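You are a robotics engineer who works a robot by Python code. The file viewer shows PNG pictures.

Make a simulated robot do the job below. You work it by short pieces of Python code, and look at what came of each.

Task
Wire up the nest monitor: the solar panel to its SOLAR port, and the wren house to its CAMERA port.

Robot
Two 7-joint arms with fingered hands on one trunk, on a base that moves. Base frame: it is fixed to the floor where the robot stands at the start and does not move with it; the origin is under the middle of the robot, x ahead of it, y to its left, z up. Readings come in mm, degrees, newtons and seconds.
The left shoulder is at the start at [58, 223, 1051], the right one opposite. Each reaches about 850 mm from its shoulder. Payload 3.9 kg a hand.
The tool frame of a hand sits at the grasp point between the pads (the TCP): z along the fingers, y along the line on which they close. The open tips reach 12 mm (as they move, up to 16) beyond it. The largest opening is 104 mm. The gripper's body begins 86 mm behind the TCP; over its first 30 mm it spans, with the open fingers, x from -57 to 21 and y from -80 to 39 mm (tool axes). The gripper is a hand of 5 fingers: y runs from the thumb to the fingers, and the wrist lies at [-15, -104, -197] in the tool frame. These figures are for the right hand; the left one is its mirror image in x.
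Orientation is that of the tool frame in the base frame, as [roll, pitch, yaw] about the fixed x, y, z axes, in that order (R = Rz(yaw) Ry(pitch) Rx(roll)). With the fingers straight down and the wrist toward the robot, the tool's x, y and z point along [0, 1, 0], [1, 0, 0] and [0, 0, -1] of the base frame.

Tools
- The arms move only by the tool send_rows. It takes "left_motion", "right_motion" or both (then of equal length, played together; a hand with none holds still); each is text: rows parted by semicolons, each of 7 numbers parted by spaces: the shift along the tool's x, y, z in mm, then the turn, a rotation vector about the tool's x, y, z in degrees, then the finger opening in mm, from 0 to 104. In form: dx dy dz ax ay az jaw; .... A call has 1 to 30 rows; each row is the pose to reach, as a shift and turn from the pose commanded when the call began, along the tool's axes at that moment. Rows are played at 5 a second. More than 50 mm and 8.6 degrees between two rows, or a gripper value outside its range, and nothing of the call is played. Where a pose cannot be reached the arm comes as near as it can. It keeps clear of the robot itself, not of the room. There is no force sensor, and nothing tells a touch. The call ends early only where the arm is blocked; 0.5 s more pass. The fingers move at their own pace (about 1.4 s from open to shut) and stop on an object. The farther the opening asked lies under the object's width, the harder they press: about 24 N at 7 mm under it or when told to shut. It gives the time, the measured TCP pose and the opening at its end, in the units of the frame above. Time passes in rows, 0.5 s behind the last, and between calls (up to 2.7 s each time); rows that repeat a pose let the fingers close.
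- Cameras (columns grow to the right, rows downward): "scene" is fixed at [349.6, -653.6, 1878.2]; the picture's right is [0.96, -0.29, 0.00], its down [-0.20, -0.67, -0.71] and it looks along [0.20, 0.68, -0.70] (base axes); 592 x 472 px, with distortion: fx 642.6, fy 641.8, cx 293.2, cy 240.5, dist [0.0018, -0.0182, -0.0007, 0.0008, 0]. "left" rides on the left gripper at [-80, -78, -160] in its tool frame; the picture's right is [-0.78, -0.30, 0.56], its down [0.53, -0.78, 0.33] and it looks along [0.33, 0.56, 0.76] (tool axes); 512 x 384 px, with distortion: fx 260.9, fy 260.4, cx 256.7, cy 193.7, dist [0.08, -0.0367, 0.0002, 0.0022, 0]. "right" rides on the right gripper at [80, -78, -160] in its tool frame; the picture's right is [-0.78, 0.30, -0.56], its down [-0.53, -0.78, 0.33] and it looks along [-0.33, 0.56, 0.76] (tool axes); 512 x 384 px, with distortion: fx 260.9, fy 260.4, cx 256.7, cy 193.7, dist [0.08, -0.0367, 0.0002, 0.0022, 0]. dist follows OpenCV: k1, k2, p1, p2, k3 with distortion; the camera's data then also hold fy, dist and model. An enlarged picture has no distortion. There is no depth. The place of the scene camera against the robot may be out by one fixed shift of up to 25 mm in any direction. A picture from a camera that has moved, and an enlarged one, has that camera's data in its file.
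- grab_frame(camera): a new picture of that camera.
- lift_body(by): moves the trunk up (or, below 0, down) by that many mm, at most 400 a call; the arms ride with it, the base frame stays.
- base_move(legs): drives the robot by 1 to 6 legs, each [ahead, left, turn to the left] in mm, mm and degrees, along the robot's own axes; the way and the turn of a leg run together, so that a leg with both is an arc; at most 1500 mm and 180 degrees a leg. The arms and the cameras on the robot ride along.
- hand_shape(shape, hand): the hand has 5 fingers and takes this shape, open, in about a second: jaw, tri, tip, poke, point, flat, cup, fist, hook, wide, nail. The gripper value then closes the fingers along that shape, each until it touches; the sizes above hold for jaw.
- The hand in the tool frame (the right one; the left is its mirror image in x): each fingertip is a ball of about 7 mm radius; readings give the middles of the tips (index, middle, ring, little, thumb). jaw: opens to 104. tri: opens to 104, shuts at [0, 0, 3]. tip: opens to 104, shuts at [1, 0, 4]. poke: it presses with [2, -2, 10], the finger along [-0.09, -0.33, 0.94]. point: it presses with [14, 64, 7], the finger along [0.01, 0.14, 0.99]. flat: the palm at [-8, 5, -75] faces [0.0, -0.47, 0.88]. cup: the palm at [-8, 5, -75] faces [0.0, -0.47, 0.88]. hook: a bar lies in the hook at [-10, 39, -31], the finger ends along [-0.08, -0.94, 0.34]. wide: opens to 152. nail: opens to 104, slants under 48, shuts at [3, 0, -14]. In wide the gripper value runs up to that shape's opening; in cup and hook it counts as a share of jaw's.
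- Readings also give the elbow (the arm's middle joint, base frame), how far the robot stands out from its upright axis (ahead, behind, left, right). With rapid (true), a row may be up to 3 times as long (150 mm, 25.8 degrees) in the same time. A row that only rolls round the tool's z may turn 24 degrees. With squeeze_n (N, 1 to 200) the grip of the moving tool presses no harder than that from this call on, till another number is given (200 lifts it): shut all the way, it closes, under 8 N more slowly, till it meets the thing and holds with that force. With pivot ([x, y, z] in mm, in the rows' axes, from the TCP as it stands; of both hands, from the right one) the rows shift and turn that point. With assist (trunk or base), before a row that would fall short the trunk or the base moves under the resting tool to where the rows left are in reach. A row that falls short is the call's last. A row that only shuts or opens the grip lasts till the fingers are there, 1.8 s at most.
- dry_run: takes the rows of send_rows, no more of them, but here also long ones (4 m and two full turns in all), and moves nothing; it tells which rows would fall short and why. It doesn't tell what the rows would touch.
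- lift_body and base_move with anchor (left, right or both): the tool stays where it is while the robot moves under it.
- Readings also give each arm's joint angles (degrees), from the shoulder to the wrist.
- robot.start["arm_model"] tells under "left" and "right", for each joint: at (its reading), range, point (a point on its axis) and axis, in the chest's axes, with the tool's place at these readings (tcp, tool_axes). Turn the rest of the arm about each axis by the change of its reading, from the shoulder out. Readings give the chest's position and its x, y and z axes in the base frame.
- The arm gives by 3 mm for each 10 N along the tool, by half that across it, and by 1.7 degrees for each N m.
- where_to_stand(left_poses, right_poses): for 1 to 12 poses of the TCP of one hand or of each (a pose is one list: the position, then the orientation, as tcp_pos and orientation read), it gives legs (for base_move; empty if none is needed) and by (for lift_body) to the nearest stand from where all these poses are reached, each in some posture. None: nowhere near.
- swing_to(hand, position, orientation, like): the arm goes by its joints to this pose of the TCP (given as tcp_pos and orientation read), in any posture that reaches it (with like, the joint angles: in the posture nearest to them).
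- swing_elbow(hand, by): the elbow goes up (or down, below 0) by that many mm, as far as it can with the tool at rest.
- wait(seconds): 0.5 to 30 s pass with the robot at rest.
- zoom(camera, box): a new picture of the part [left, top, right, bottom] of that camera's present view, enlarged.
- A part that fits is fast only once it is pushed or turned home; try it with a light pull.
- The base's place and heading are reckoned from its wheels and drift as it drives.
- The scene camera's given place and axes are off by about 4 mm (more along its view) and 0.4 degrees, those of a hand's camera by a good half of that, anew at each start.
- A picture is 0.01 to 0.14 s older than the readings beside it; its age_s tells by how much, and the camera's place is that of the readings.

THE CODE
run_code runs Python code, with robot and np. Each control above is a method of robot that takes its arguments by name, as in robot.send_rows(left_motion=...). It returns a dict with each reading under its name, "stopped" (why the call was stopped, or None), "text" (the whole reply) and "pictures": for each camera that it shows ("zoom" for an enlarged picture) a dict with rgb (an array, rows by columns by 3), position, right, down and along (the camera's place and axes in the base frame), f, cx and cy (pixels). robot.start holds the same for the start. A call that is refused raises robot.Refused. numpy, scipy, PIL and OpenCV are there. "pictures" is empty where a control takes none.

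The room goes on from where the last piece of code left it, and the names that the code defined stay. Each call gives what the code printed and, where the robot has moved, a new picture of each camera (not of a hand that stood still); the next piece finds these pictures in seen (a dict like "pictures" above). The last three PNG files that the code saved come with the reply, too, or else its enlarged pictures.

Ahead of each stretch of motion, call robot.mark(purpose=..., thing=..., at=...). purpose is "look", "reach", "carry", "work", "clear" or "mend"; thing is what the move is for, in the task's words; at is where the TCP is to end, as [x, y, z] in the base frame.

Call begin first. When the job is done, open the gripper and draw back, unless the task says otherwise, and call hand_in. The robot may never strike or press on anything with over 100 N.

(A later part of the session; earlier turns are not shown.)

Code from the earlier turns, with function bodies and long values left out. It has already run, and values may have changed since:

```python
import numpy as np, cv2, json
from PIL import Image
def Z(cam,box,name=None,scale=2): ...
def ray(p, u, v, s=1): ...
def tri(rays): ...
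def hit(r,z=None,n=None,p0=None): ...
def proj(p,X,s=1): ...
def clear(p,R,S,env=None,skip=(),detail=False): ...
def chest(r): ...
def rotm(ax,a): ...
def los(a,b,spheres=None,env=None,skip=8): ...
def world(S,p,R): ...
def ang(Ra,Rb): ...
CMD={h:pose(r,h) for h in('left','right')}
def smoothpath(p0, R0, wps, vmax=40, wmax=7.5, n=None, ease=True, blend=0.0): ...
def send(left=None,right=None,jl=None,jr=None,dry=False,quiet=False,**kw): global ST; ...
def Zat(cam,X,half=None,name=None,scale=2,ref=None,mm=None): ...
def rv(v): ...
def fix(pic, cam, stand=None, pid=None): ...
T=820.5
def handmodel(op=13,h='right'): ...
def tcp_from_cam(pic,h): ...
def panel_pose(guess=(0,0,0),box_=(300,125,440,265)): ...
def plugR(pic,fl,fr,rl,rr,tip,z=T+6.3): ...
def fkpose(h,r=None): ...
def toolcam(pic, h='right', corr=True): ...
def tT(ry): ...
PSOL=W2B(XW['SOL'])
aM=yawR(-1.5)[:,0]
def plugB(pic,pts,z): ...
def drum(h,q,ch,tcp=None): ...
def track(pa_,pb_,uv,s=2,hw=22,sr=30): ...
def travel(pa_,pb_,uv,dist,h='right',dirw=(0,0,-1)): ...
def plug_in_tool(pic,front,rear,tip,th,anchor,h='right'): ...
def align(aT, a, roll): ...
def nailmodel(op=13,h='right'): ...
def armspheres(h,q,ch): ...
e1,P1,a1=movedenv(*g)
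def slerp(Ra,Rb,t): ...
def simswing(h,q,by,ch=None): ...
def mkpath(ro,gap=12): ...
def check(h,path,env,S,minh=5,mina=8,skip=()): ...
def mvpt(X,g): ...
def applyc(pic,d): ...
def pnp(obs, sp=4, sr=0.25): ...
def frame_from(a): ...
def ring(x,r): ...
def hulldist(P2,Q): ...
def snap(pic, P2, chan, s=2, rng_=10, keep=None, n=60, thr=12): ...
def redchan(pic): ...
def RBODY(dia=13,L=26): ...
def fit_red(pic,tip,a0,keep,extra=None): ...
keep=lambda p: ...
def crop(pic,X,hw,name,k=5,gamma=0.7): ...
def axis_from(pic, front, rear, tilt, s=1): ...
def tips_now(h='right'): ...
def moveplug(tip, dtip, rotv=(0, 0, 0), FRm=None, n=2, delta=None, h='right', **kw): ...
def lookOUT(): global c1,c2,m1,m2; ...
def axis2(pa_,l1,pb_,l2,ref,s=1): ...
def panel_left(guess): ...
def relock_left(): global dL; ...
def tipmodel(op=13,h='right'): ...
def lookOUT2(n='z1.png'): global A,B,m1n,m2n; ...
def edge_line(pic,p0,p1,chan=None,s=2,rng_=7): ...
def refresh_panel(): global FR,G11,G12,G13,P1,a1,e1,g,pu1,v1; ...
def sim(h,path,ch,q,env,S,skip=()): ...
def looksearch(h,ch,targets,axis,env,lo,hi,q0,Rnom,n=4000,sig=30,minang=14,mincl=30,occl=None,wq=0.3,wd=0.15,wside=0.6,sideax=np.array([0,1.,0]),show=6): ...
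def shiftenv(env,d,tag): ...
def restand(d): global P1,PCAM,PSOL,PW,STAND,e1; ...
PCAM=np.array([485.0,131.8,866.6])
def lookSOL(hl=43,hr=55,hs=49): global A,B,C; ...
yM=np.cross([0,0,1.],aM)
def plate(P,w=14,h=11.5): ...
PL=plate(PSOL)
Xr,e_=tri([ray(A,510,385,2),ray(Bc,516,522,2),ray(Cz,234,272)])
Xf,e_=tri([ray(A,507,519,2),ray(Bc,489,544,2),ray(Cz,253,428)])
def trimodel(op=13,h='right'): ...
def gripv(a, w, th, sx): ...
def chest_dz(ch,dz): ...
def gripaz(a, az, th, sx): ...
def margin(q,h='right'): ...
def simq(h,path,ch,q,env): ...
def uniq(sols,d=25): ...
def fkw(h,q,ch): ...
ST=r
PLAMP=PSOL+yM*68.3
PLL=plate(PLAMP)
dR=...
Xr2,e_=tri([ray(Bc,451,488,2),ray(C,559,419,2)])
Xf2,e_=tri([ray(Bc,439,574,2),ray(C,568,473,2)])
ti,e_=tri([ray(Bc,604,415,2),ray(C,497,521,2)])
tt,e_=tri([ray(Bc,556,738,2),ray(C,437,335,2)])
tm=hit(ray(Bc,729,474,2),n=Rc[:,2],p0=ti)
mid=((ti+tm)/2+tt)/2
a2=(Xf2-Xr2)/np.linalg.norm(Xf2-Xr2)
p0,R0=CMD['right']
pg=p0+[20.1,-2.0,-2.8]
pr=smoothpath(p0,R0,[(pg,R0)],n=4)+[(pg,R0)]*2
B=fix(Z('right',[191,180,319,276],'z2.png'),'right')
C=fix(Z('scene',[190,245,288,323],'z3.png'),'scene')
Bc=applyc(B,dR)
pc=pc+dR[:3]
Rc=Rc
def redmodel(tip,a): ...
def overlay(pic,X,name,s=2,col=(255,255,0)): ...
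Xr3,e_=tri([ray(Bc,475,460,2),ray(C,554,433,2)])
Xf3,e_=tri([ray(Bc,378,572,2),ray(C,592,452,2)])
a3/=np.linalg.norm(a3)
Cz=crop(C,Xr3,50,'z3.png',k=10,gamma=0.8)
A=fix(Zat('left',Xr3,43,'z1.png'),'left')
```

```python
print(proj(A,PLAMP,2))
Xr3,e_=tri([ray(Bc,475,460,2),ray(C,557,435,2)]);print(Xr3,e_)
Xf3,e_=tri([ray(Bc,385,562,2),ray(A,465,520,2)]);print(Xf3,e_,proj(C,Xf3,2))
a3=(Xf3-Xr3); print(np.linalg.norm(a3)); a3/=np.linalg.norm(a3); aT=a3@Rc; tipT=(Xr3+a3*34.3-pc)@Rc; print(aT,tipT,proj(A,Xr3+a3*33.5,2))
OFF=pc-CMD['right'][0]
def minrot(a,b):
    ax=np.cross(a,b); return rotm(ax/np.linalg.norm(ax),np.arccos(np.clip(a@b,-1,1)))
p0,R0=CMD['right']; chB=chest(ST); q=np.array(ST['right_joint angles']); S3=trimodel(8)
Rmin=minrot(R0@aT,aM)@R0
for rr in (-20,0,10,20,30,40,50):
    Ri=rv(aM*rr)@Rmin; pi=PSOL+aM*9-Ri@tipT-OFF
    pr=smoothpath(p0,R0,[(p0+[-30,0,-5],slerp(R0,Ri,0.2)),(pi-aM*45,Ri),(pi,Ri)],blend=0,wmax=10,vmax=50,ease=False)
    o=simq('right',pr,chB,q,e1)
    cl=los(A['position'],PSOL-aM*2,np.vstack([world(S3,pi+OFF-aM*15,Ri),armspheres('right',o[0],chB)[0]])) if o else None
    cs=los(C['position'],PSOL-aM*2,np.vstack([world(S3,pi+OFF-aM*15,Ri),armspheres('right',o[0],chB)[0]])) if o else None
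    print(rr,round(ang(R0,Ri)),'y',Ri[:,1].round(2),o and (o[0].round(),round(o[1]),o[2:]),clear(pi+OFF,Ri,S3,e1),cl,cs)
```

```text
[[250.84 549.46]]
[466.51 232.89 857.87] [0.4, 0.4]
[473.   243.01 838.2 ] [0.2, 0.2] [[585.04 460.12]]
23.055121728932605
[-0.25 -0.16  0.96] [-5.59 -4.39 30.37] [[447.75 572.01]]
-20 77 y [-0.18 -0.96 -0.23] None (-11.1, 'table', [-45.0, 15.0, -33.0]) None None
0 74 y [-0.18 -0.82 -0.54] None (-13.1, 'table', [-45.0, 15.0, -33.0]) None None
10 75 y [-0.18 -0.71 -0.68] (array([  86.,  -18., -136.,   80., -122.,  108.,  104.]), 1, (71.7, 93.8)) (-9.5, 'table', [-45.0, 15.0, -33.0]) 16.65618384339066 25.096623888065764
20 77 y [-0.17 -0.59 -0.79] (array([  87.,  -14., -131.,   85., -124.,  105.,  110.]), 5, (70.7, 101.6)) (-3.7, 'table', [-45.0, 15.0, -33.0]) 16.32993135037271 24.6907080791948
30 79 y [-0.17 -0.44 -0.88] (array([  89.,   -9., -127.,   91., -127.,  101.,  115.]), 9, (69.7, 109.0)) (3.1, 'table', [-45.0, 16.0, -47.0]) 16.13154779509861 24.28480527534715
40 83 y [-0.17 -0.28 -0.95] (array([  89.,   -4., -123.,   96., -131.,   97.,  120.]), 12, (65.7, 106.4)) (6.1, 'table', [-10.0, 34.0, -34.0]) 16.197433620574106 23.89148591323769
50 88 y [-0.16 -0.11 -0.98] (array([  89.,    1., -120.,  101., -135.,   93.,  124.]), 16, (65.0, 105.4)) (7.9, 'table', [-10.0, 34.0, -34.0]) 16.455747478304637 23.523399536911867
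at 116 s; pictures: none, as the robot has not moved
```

```python
robot.mark(purpose='carry',thing='red plug to the SOLAR port of the nest monitor',at=[446,205,862])
Ri=rv(aM*56)@Rmin; tip0=p0+OFF+R0@tipT
tp=smoothpath(tip0,R0,[(np.array([455,238,838.]),slerp(R0,Ri,0.25)),(np.array([447,215,858.]),slerp(R0,Ri,0.7)),(PSOL-aM*28,Ri),(PSOL-aM*12,Ri)],vmax=14,wmax=7,blend=1.0)
pr=[(t-R@tipT-OFF,R) for t,R in tp]
S3p=np.vstack([S3,[np.r_[tipT-aT*k,r_] for k,r_ in((2,2.8),(12,6),(22,6),(30,6))]])
print([np.round(np.linalg.norm(t-R@aT*46-[489,245,1022])) for t,R in tp])
if check('right',[(p+OFF,R) for p,R in pr],e1,S3p,minh=4): send(right=pr,jr=0)
print(ST['right_fingertips'])
lookSOL(43,55,49)
```

```text
[np.float64(158.0), np.float64(160.0), np.float64(163.0), np.float64(166.0), np.float64(169.0), np.float64(171.0), np.float64(173.0), np.float64(175.0), np.float64(177.0), np.float64(179.0), np.float64(179.0), np.float64(179.0), np.float64(179.0), np.float64(177.0), np.float64(173.0), np.float64(172.0)]
check right True n 16 ik True hand (8.3, 'table', [-5.0, -4.0, 28.0], 0) arm (50.5, 'roof', 0) margin 20 torso 110.4 q_end [  87.    5. -118.  108. -139.   94.  129.] elbow [ 343.    9. 1132.]
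right t 119.1 pos [447.1 209.2 864.5] err [ 2.22  1.53 -0.28] ang err [ 0.15  0.04 -0.43] open 0.0 q [85.9, 4.6, -116.2, 107.0, -139.7, 95.5, 127.9] elbow [346.1, 6.1, 1120.2]
["right joints allow a turn about the tool's z of: [40.0, -70.0]"]
[[11.2, 10.1, 4.9], [-9.3, -0.9, 1.5], [-25.2, -3.8, -65.7], [-38.1, -5.7, -69.5], [0.0, -7.2, 3.1]]
at 119 s; pictures: scene, right, z1.png, z2.png, z3.png
```

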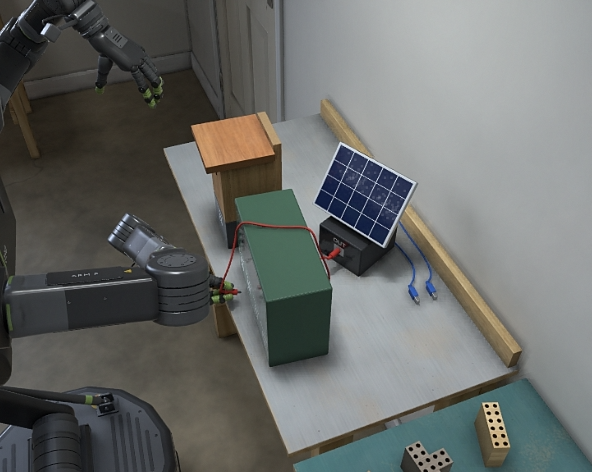

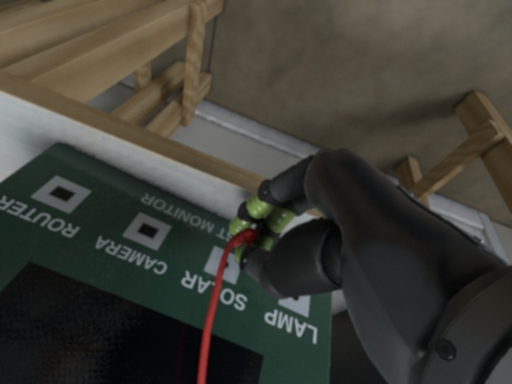

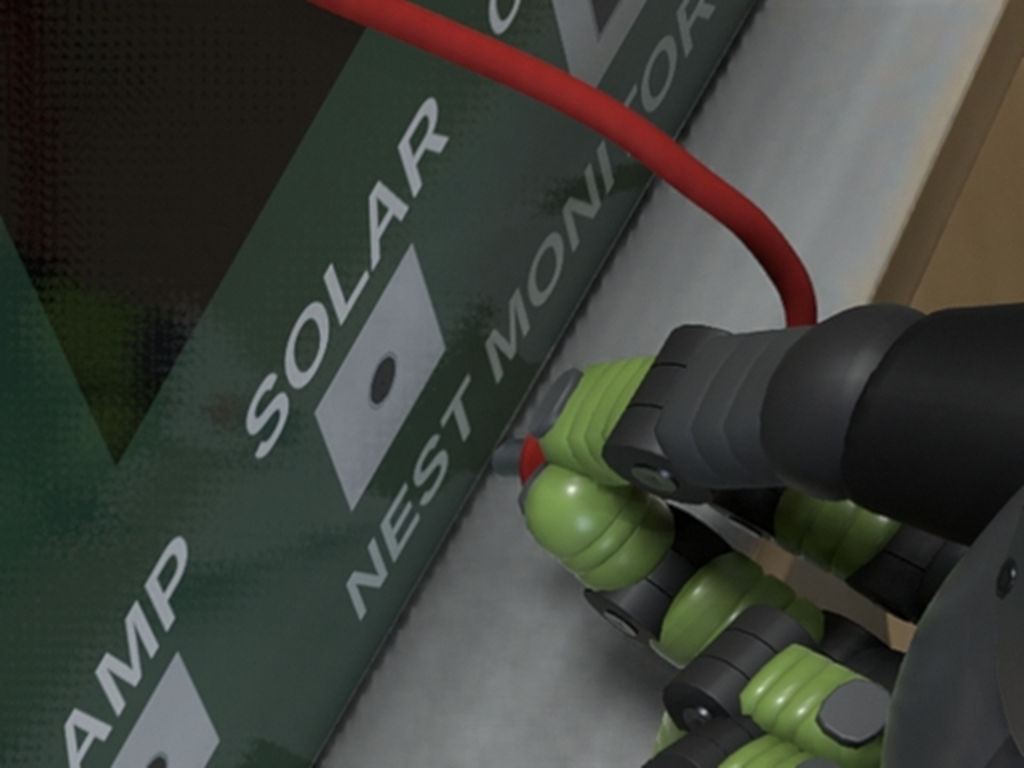

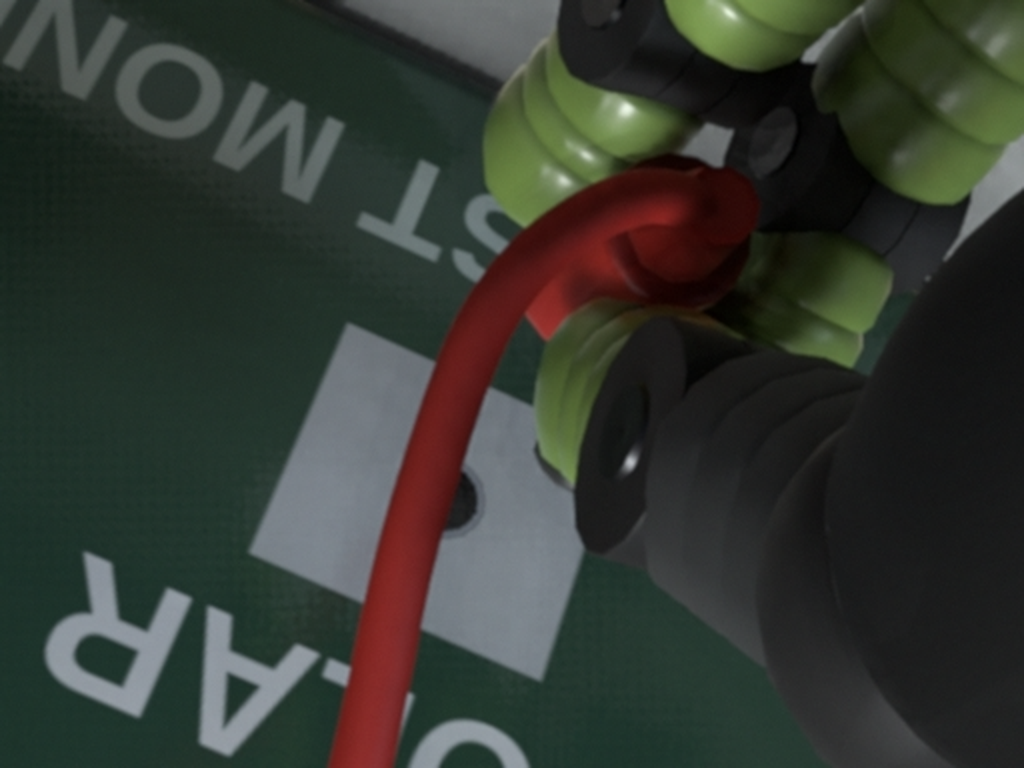

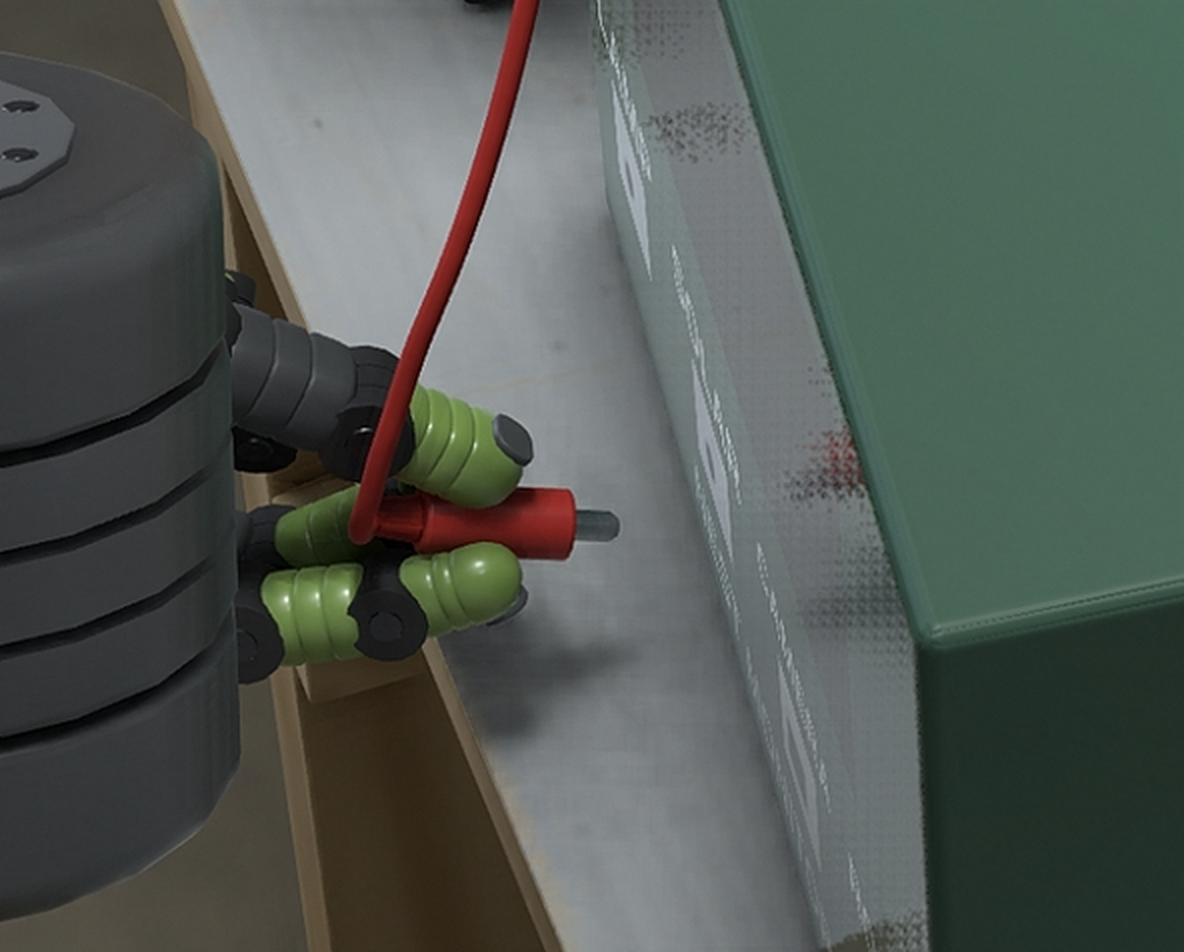

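```python
Bw=fix(Z('right',[0,120,340,375],'z2.png'),'right')
PC=plate(PCAM)
dR=pnp([(B,X_,np.array(u),2,2.) for X_,u in ((PSOL,(449,501)),(PL['br'],(348,322)),(PL['tr'],(248,553)),(PL['tl'],(542,681)))],sp=5,sr=0.3)
Bc=applyc(B,dR)
def anchor(pic,X,uv,s=2):
    o,d=ray(pic,*uv,s); v=X-o; sh=v-(v@d)*d; out=dict(pic); out['position']=o+sh; return out
Aa=anchor(A,PSOL,(383,381)); Ca=anchor(C,PSOL,(713,466)); print(Aa['position']-A['position'],Ca['position']-C['position'])
FR=frame_from(aM)
tip,e_=tri([ray(Aa,494,459,2),ray(Ca,619,526,2)]); print('tip',(tip-PSOL)@FR,e_)
rear,e_=tri([ray(Bc,678,235,2),ray(Ca,422,519,2)]); print('rear',(rear-PSOL)@FR,e_)
a4=tip-rear; print(np.linalg.norm(a4)); a4/=np.linalg.norm(a4); print(a4@FR)
overlay(Bc,redmodel(tip,a4),'z2.png'); Cz=crop(Ca,tip-a4*15,90,'z3.png',k=6,gamma=0.8); overlay(Cz,redmodel(tip,a4),'z3.png',1); Az=crop(Aa,tip,70,'z1.png',k=7); overlay(Az,redmodel(tip,a4),'z1.png',1)
```

```text
corr [ 2.15 -0.68 -3.89 -0.1  -0.15 -0.21] res [-2.5 -1.  -0.5  1.8  0.6 -1.5  2.3  0.8]
[-0.16 -0.27  0.08] [-0.25  0.52  0.41]
tip [-16.62   1.87 -12.64] [0.2, 0.2]
rear [-50.16   2.23  -1.45] [0.2, 0.2]
35.35820888996242
[ 0.95 -0.01 -0.32]
at 119 s; pictures: z2.png, z3.png, z1.png
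```

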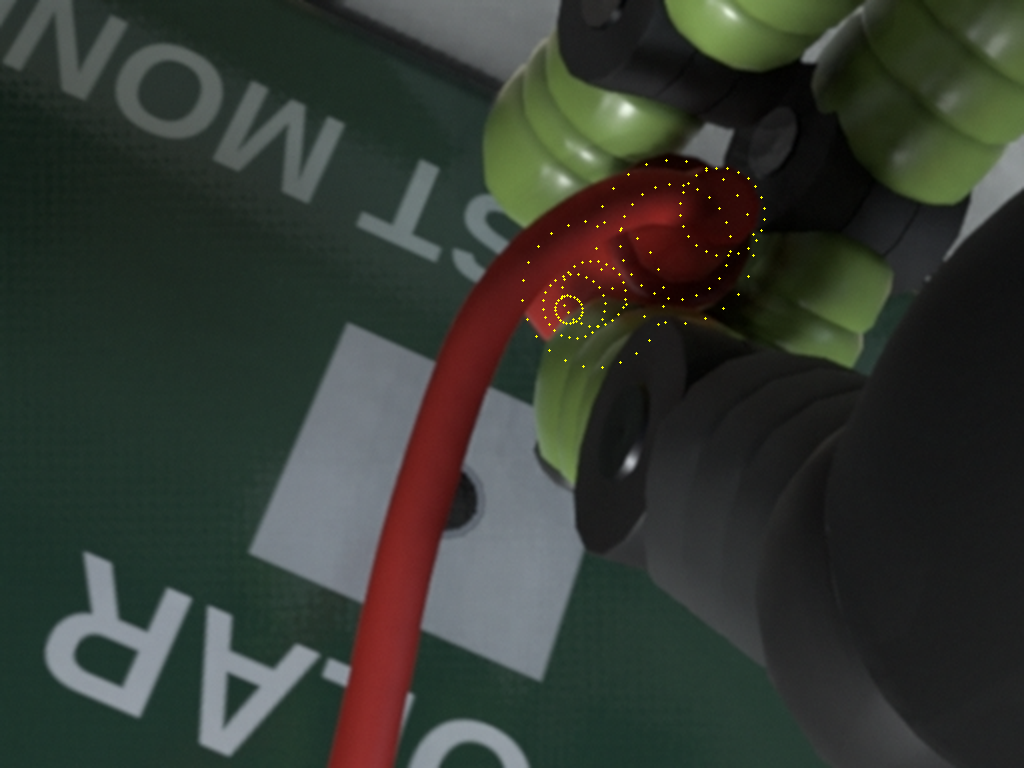

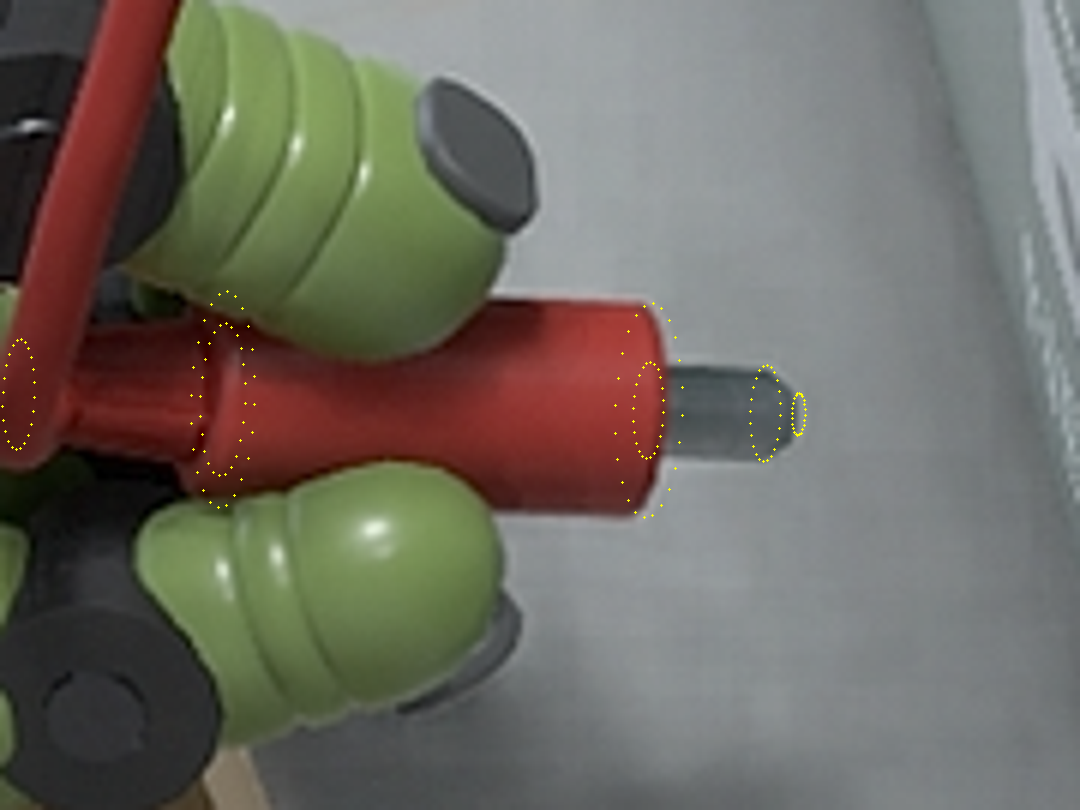

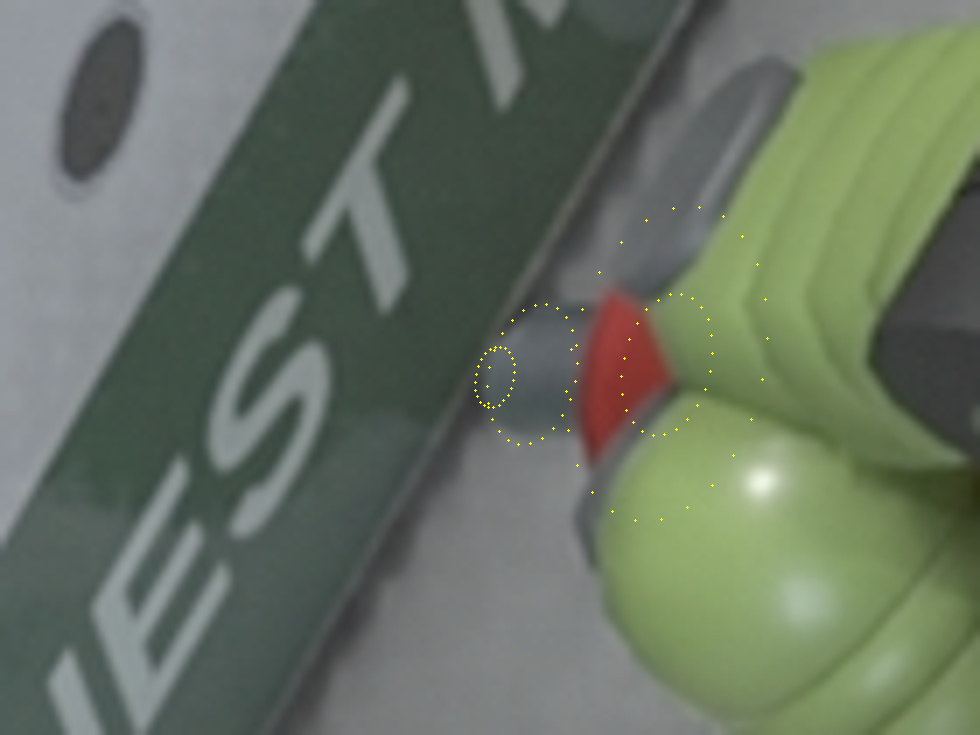

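```python
rear,e_=tri([ray(Bc,678,235,2),ray(Ca,422,522,2)]); a4=tip-rear; a4/=np.linalg.norm(a4); print(a4@FR)
pc,Rc=tcp_from_cam(robot.grab_frame(camera='right')['pictures']['right'],'right'); pc=pc+dR[:3]
p0,R0=CMD['right']; OFF=pc-p0; print('OFF',OFF); aT=a4@R0; tipT=(tip-pc)@R0; print(aT,tipT)
q=np.array(ST['right_joint angles'])
for rr in (-20,-10,0,10,20,30):
    Ri=rv(aM*rr)@minrot(a4,aM)@R0; pi=PSOL+aM*9-Ri@tipT
    o=simq('right',smoothpath(p0,R0,[(pi-OFF,Ri)]),chB,q,e1)
    print(rr,o and (o[0].round(),round(o[1]),o[2:]),clear(pi,Ri,S3,e1),clear(pi-aM*13,Ri,S3,e1),clear(pi,Ri,trimodel(35),e1))
```

```text
[ 0.95 -0.01 -0.31]
OFF [ 3.91  1.35 -4.96]
[-0.24  0.16  0.96] [-0.24  2.17 23.11]
-20 (array([  84.,   -6., -131.,   96., -149.,  106.,  125.]), 9, (116.4, 114.5)) (-9.5, 'table', [-10.0, 34.0, -34.0]) (-6.6, 'table', [-10.0, 34.0, -34.0]) (-12.4, 'table', [-10.0, 37.0, -34.0])
-10 (array([  84.,   -3., -128.,   99., -152.,  103.,  131.]), 12, (114.9, 121.7)) (-7.5, 'table', [-10.0, 34.0, -34.0]) (-6.4, 'table', [-10.0, 34.0, -34.0]) (-10.5, 'table', [-10.0, 37.0, -34.0])
0 (array([  84.,    1., -125.,  103., -156.,  100.,  137.]), 8, (113.2, 122.1)) (-4.5, 'table', [-10.0, 33.0, -49.0]) (-3.8, 'table', [-10.0, 34.0, -34.0]) (-7.1, 'table', [-10.0, 37.0, -34.0])
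10 (array([  84.,    5., -123.,  106., -160.,   97.,  142.]), 4, (113.5, 121.4)) (-1.0, 'table', [8.0, 32.0, -34.0]) (0.6, 'table', [-10.0, 34.0, -34.0]) (-4.0, 'table', [8.0, 35.0, -35.0])
20 (array([  83.,    8., -122.,  109., -164.,   93.,  149.]), 0, (115.6, 120.8)) (-0.3, 'monitor', [-9.0, 8.0, 4.0]) (3.6, 'table', [8.0, 32.0, -34.0]) (-2.3, 'monitor', [-9.0, 22.0, 4.0])
30 (array([  89.,    8., -127.,  112., -164.,   87.,  164.]), 0, (118.0, 120.1)) (-0.3, 'monitor', [-9.0, 8.0, 4.0]) (6.7, 'table', [8.0, 32.0, -34.0]) (-2.3, 'monitor', [-9.0, 22.0, 4.0])
at 119 s; pictures: none, as the robot has not moved
```

```python
for u in ((1003,5),(884,283)): print('edge left cam',(hit(ray(Aa,*u,2),T)-PSOL)@FR)
for u in ((185,30),(240,210),(436,655),(555,945)): print('edge scene',(hit(ray(Ca,*u,2),T)-PSOL)@FR)
tb=e1['table']; print('model',[((tb['c']+tb['R']@np.array([-tb['h'][0],y,tb['h'][2]])-PSOL)@FR).round(1) for y in (-200,-130,-60)])
tipT2=np.array([-0.3,4.5,3.5])+23*aT; pT=tip-R0@tipT2; print('OFF2',pT-p0)
Cw=anchor(fix(Z('scene',[170,240,290,336],None),'scene'),PSOL,proj(Ca,PSOL)[0]*0+proj(fix(Z('scene',[170,240,290,336],None),'scene'),PSOL)[0],1)
pts=np.array([(8,33,-34),(8,24,-9),(11,10,5),(0,-7,3),(-10,34,-34),(0,-19,-16)],float)
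def circles(pic,Sw,name,s=2):
    im=np.array(Image.fromarray(pic['rgb']).resize((pic['rgb'].shape[1]*s,pic['rgb'].shape[0]*s),Image.LANCZOS))
    for x in Sw:
        u=proj(pic,x[:3],s)[0]; d=(x[:3]-pic['position'])@pic['along']; cv2.circle(im,(int(u[0]),int(u[1])),int(x[3]*pic['f']*s/d),(255,255,0),1)
    Image.fromarray(im).save(name)
Sx=np.c_[pts,[10,8,7,7,10,9]]
circles(Ca,world(Sx,pT,R0),'z3.png'); circles(applyc(Bw,dR),world(Sx,pT,R0),'z2.png'); circles(Aa,world(Sx,pT,R0),'z1.png')
```

```text
edge left cam [ -35.83 -102.22  -46.31]
edge left cam [-42.01 -55.54 -46.31]
edge scene [-66.97 171.86 -46.31]
edge scene [-64.81 123.45 -46.31]
edge scene [-49.75   9.83 -46.31]
edge scene [-42.18 -57.63 -46.31]
model [array([-39. , -73.7, -46.3]), array([-46.5,  -4.1, -46.3]), array([-53.9,  65.5, -46.3])]
OFF2 [ 1.02 -3.42  1.53]
at 119 s; pictures: z3.png, z2.png, z1.png
```

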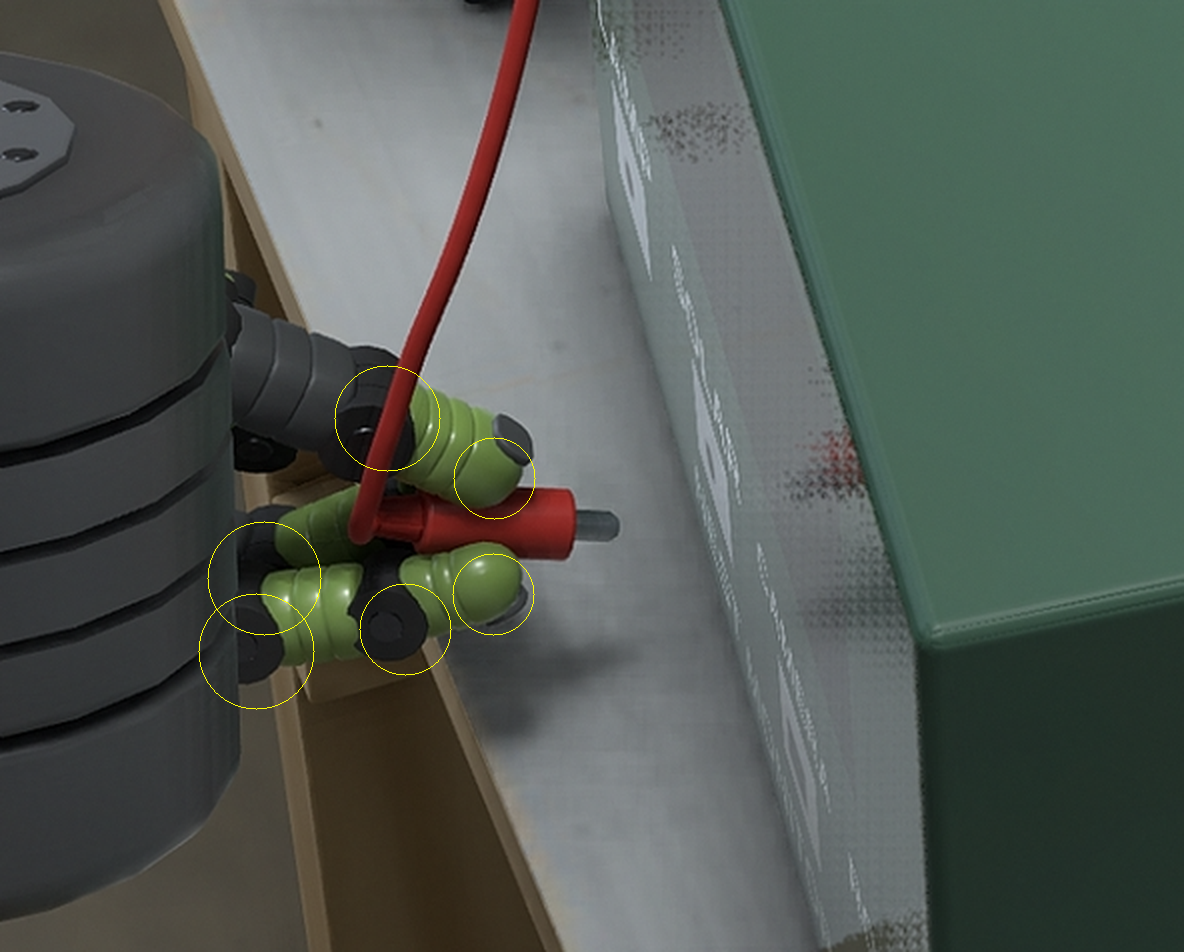

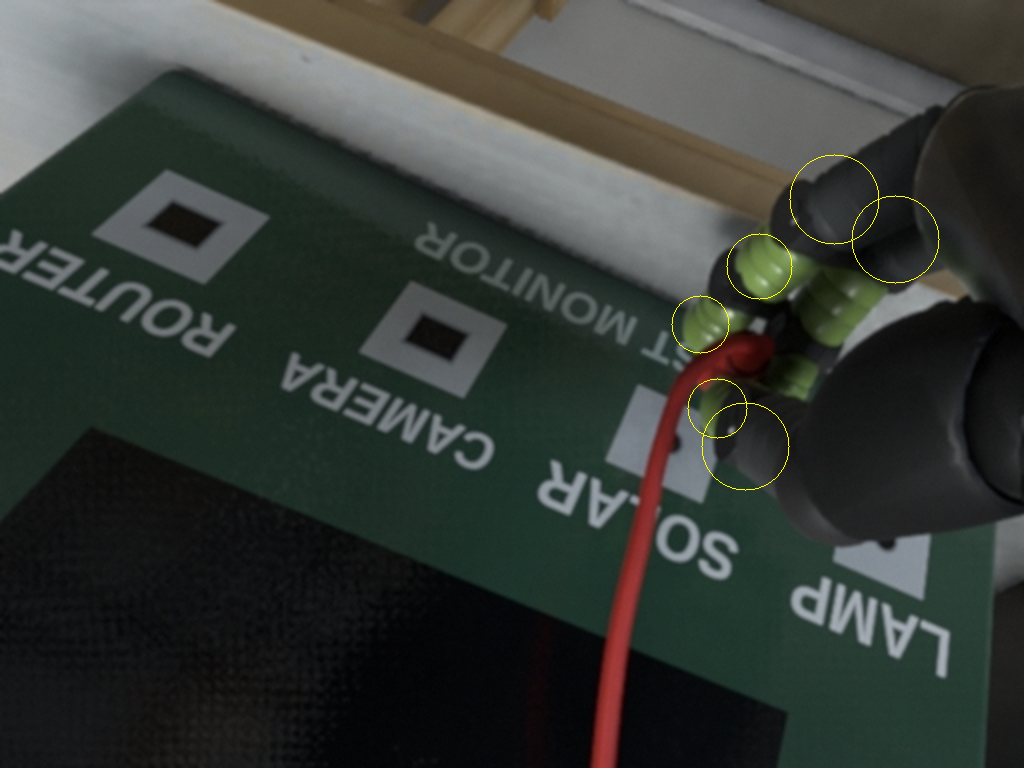

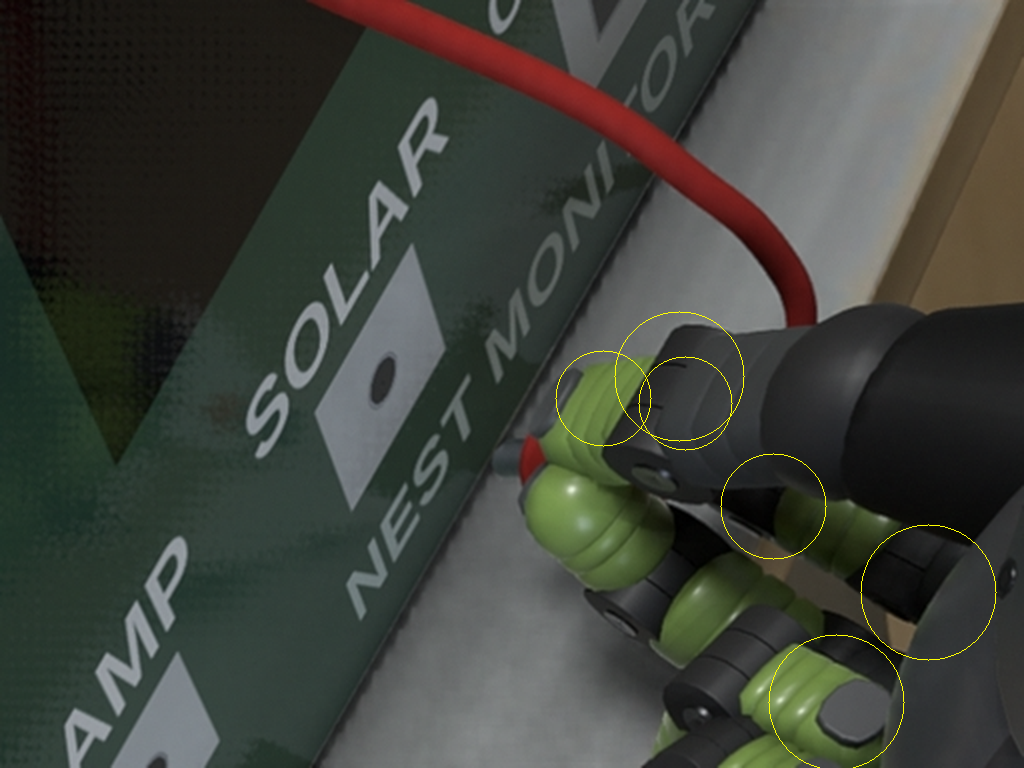

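```python
pT=tip-R0@tipT2+np.array([-2,1.5,1.0]); tipT2=(tip-pT)@R0; OFF=pT-p0; print(OFF,tipT2)
for by in (0,30,55):
  qs=simswing('right',q,by,chB) if by else q
  for rr in (0,8,16):
    Ri=rv(aM*rr)@minrot(a4,aM)@R0; pi=PSOL+aM*9-Ri@tipT2
    o=simq('right',smoothpath(p0,R0,[(pi-OFF,Ri)]),chB,qs,e1)
    print(by,rr,o and (o[0].round(),round(o[1])),clear(pi,Ri,S3,e1),clear(pi-aM*13,Ri,S3,e1))
```

```text
[-0.98 -1.92  2.53] [-5.09  8.76 27.97]
0 0 (array([  84.,    1., -126.,  103., -156.,  100.,  137.]), 8) (1.6, 'table', [-10.0, 34.0, -34.0]) (4.6, 'table', [-10.0, 34.0, -34.0])
0 8 (array([  83.,    4., -124.,  106., -159.,   98.,  142.]), 5) (3.8, 'table', [8.0, 32.0, -34.0]) (6.9, 'table', [-10.0, 34.0, -34.0])
0 16 (array([  83.,    7., -122.,  108., -163.,   95.,  146.]), 1) (5.0, 'table', [8.0, 32.0, -34.0]) (10.0, 'table', [-10.0, 34.0, -34.0])
30 0 (array([  89.,   -3., -131.,  103., -150.,   97.,  143.]), 14) (1.6, 'table', [-10.0, 34.0, -34.0]) (4.6, 'table', [-10.0, 34.0, -34.0])
30 8 (array([  88.,    0., -129.,  106., -154.,   95.,  148.]), 10) (3.8, 'table', [8.0, 32.0, -34.0]) (6.9, 'table', [-10.0, 34.0, -34.0])
30 16 (array([  88.,    4., -128.,  108., -158.,   93.,  153.]), 6) (5.0, 'table', [8.0, 32.0, -34.0]) (10.0, 'table', [-10.0, 34.0, -34.0])
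55 0 (array([  92.,   -7., -135.,  103., -146.,   94.,  148.]), 12) (1.6, 'table', [-10.0, 34.0, -34.0]) (4.6, 'table', [-10.0, 34.0, -34.0])
55 8 (array([  92.,   -3., -134.,  106., -150.,   92.,  153.]), 13) (3.8, 'table', [8.0, 32.0, -34.0]) (6.9, 'table', [-10.0, 34.0, -34.0])
55 16 (array([  92.,    0., -132.,  108., -154.,   90.,  158.]), 10) (5.0, 'table', [8.0, 32.0, -34.0]) (10.0, 'table', [-10.0, 34.0, -34.0])
at 119 s; pictures: none, as the robot has not moved
```

```python
Ri=rv(aM*5)@minrot(a4,aM)@R0
tp=smoothpath(tip,R0,[(PSOL-aM*12+[0,0,-2],slerp(R0,Ri,0.7)),(PSOL-aM*4,Ri)],n=5,blend=0.5)
pr=[(t-R@tipT2-OFF,R) for t,R in tp]
d=send(right=pr,jr=0,dry=True)
if check('right',[(p+OFF,R) for p,R in pr],e1,S3,minh=2) and 'short' not in d['text'].split('\n')[0]: send(right=pr,jr=0)
print(ST['right_fingertips'])
lookSOL(43,55,49)
```

```text
every row is in reach
right fingertips at the last pose, as now bent (base frame): [[460.0, 194.0, 858.0], [459.0, 214.0, 870.0], [401.0, 248.0, 866.0], [399.0, 261.0, 869.0], [457.0, 205.0, 875.0]]
check right True n 5 ik True hand (5.9, 'table', [-10.0, 34.0, -34.0], 4) arm (112.2, 'monitor', 4) margin 6 torso 105.8 q_end [  83.    3. -125.  107. -158.  101.  141.] elbow [ 339.   21. 1107.]
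right t 120.4 pos [455.8 206.6 868.9] err [1.15 1.58 0.24] ang err [-0.04  0.24 -0.01] open 0.0 q [83.4, 1.8, -124.8, 106.4, -157.5, 101.0, 141.5] elbow [341.1, 26.5, 1105.4]
["right joints allow a turn about the tool's z of: [20.0, -60.0]"]
[[10.9, 9.1, 4.9], [-10.0, -2.0, 2.3], [-25.2, -3.8, -65.7], [-38.1, -5.7, -69.5], [-0.9, -5.7, 1.7]]
at 120 s; pictures: scene, right, z1.png, z2.png, z3.png
```

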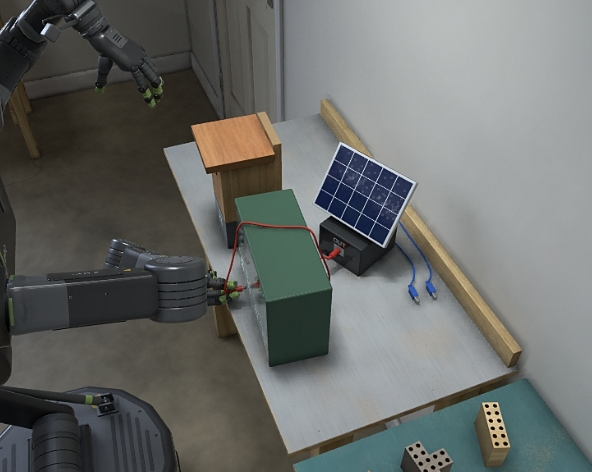

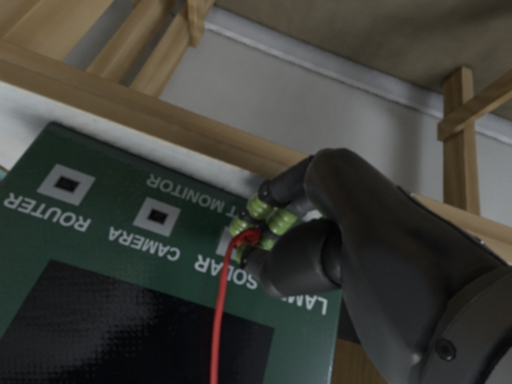

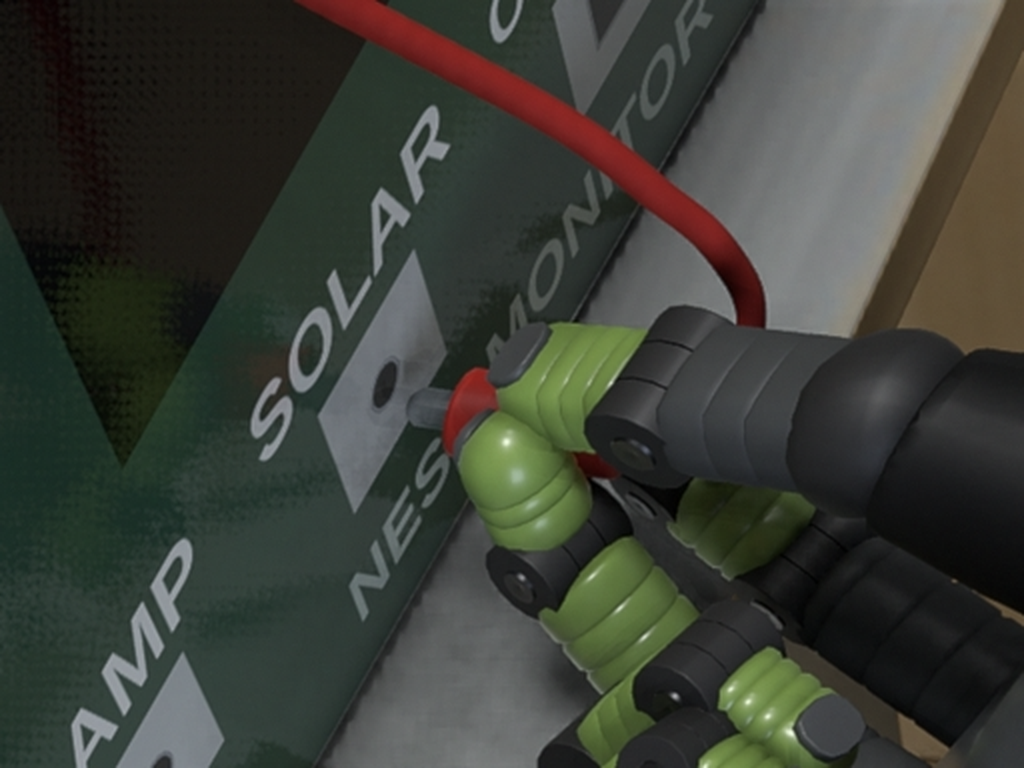

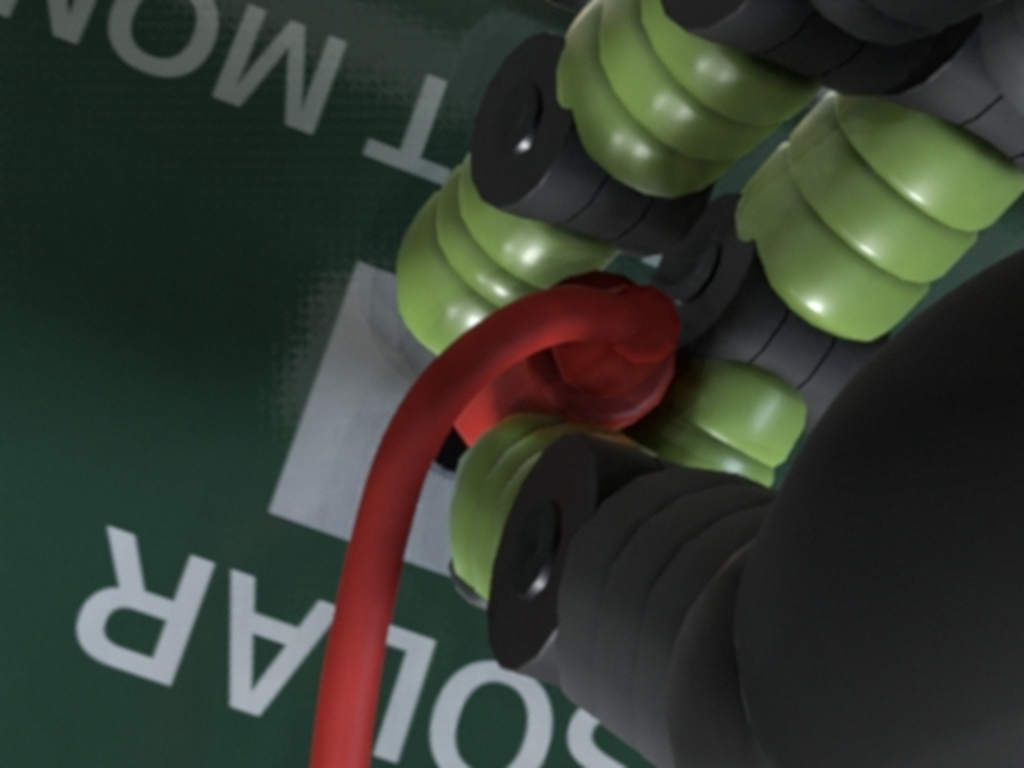

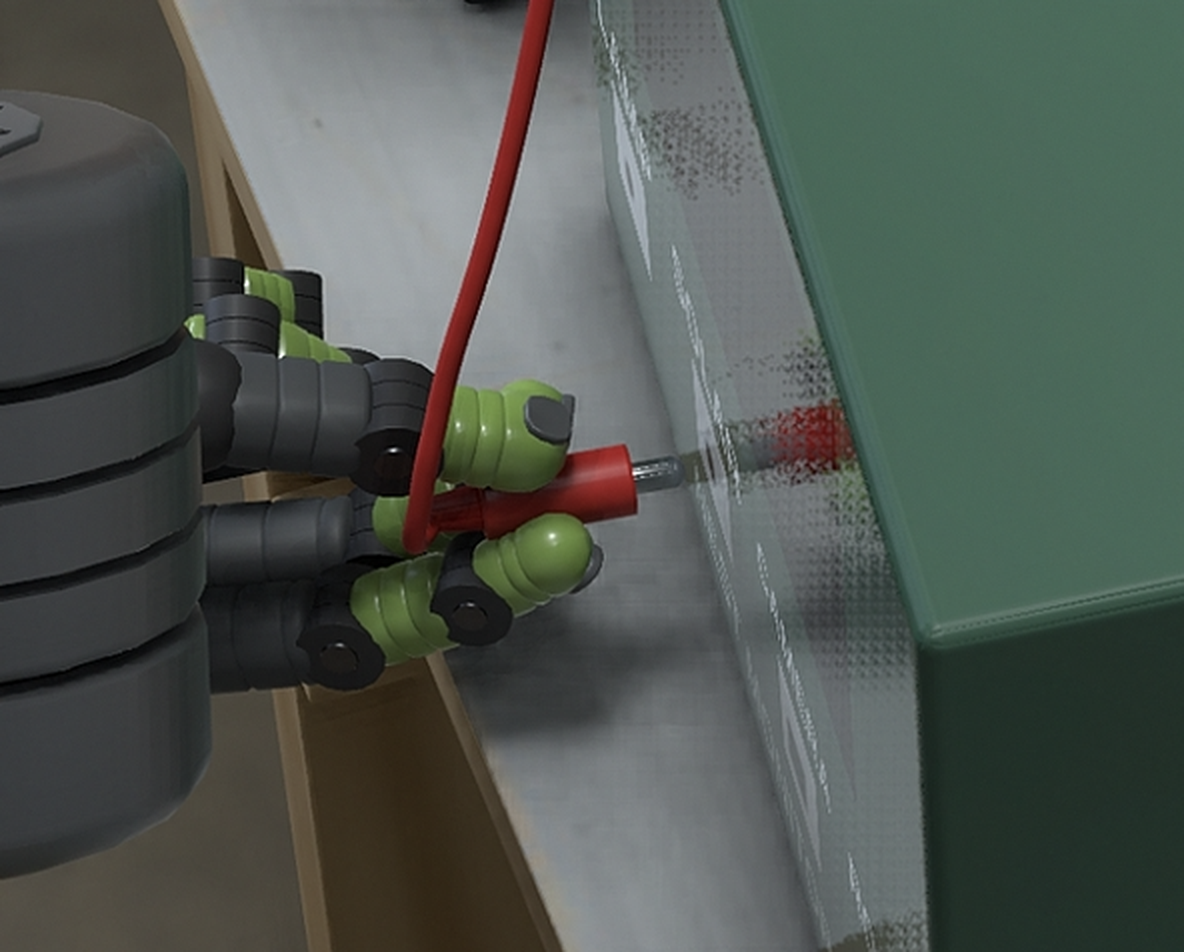

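```python
Aa=anchor(A,PSOL,(387,384)); Ca=anchor(C,PSOL,(713,466))
Bw=fix(Z('right',[0,120,340,375],'z2.png'),'right')
dR=pnp([(B,X_,np.array(u),2,2.) for X_,u in ((PL['br'],(358,261)),(PL['tr'],(268,513)))],sp=5,sr=0.2); Bc=applyc(B,dR)
tip,e_=tri([ray(Aa,408,407,2),ray(Ca,684,468,2)]); print('tip',(tip-PSOL)@FR,e_)
rear,e_=tri([ray(Bc,600,352,2),ray(Ca,484,505,2)]); print('rear',(rear-PSOL)@FR,e_)
a4=tip-rear; print(np.linalg.norm(a4)); a4/=np.linalg.norm(a4); print(a4@FR)
overlay(Bc,redmodel(tip,a4),'z2.png'); Cz=crop(Ca,tip-a4*13,90,'z3.png',k=6,gamma=0.8); overlay(Cz,redmodel(tip,a4),'z3.png',1); Az=crop(Aa,tip,50,'z1.png',k=10); overlay(Az,np.vstack([redmodel(tip,a4),PSOL+ring(0,3.15)[::3]@FR.T]),'z1.png',1)
```

```text
corr [ 8.35  0.56 -3.76  0.   -0.01 -0.01] res [-0.3  0.5  0.3 -0.5]
tip [-4.56  2.23 -1.51] [0.1, 0.1]
rear [-39.45   1.14  -0.31] [0.6, 0.6]
34.92760548953944
[ 1.    0.03 -0.03]
at 120 s; pictures: z2.png, z3.png, z1.png
```

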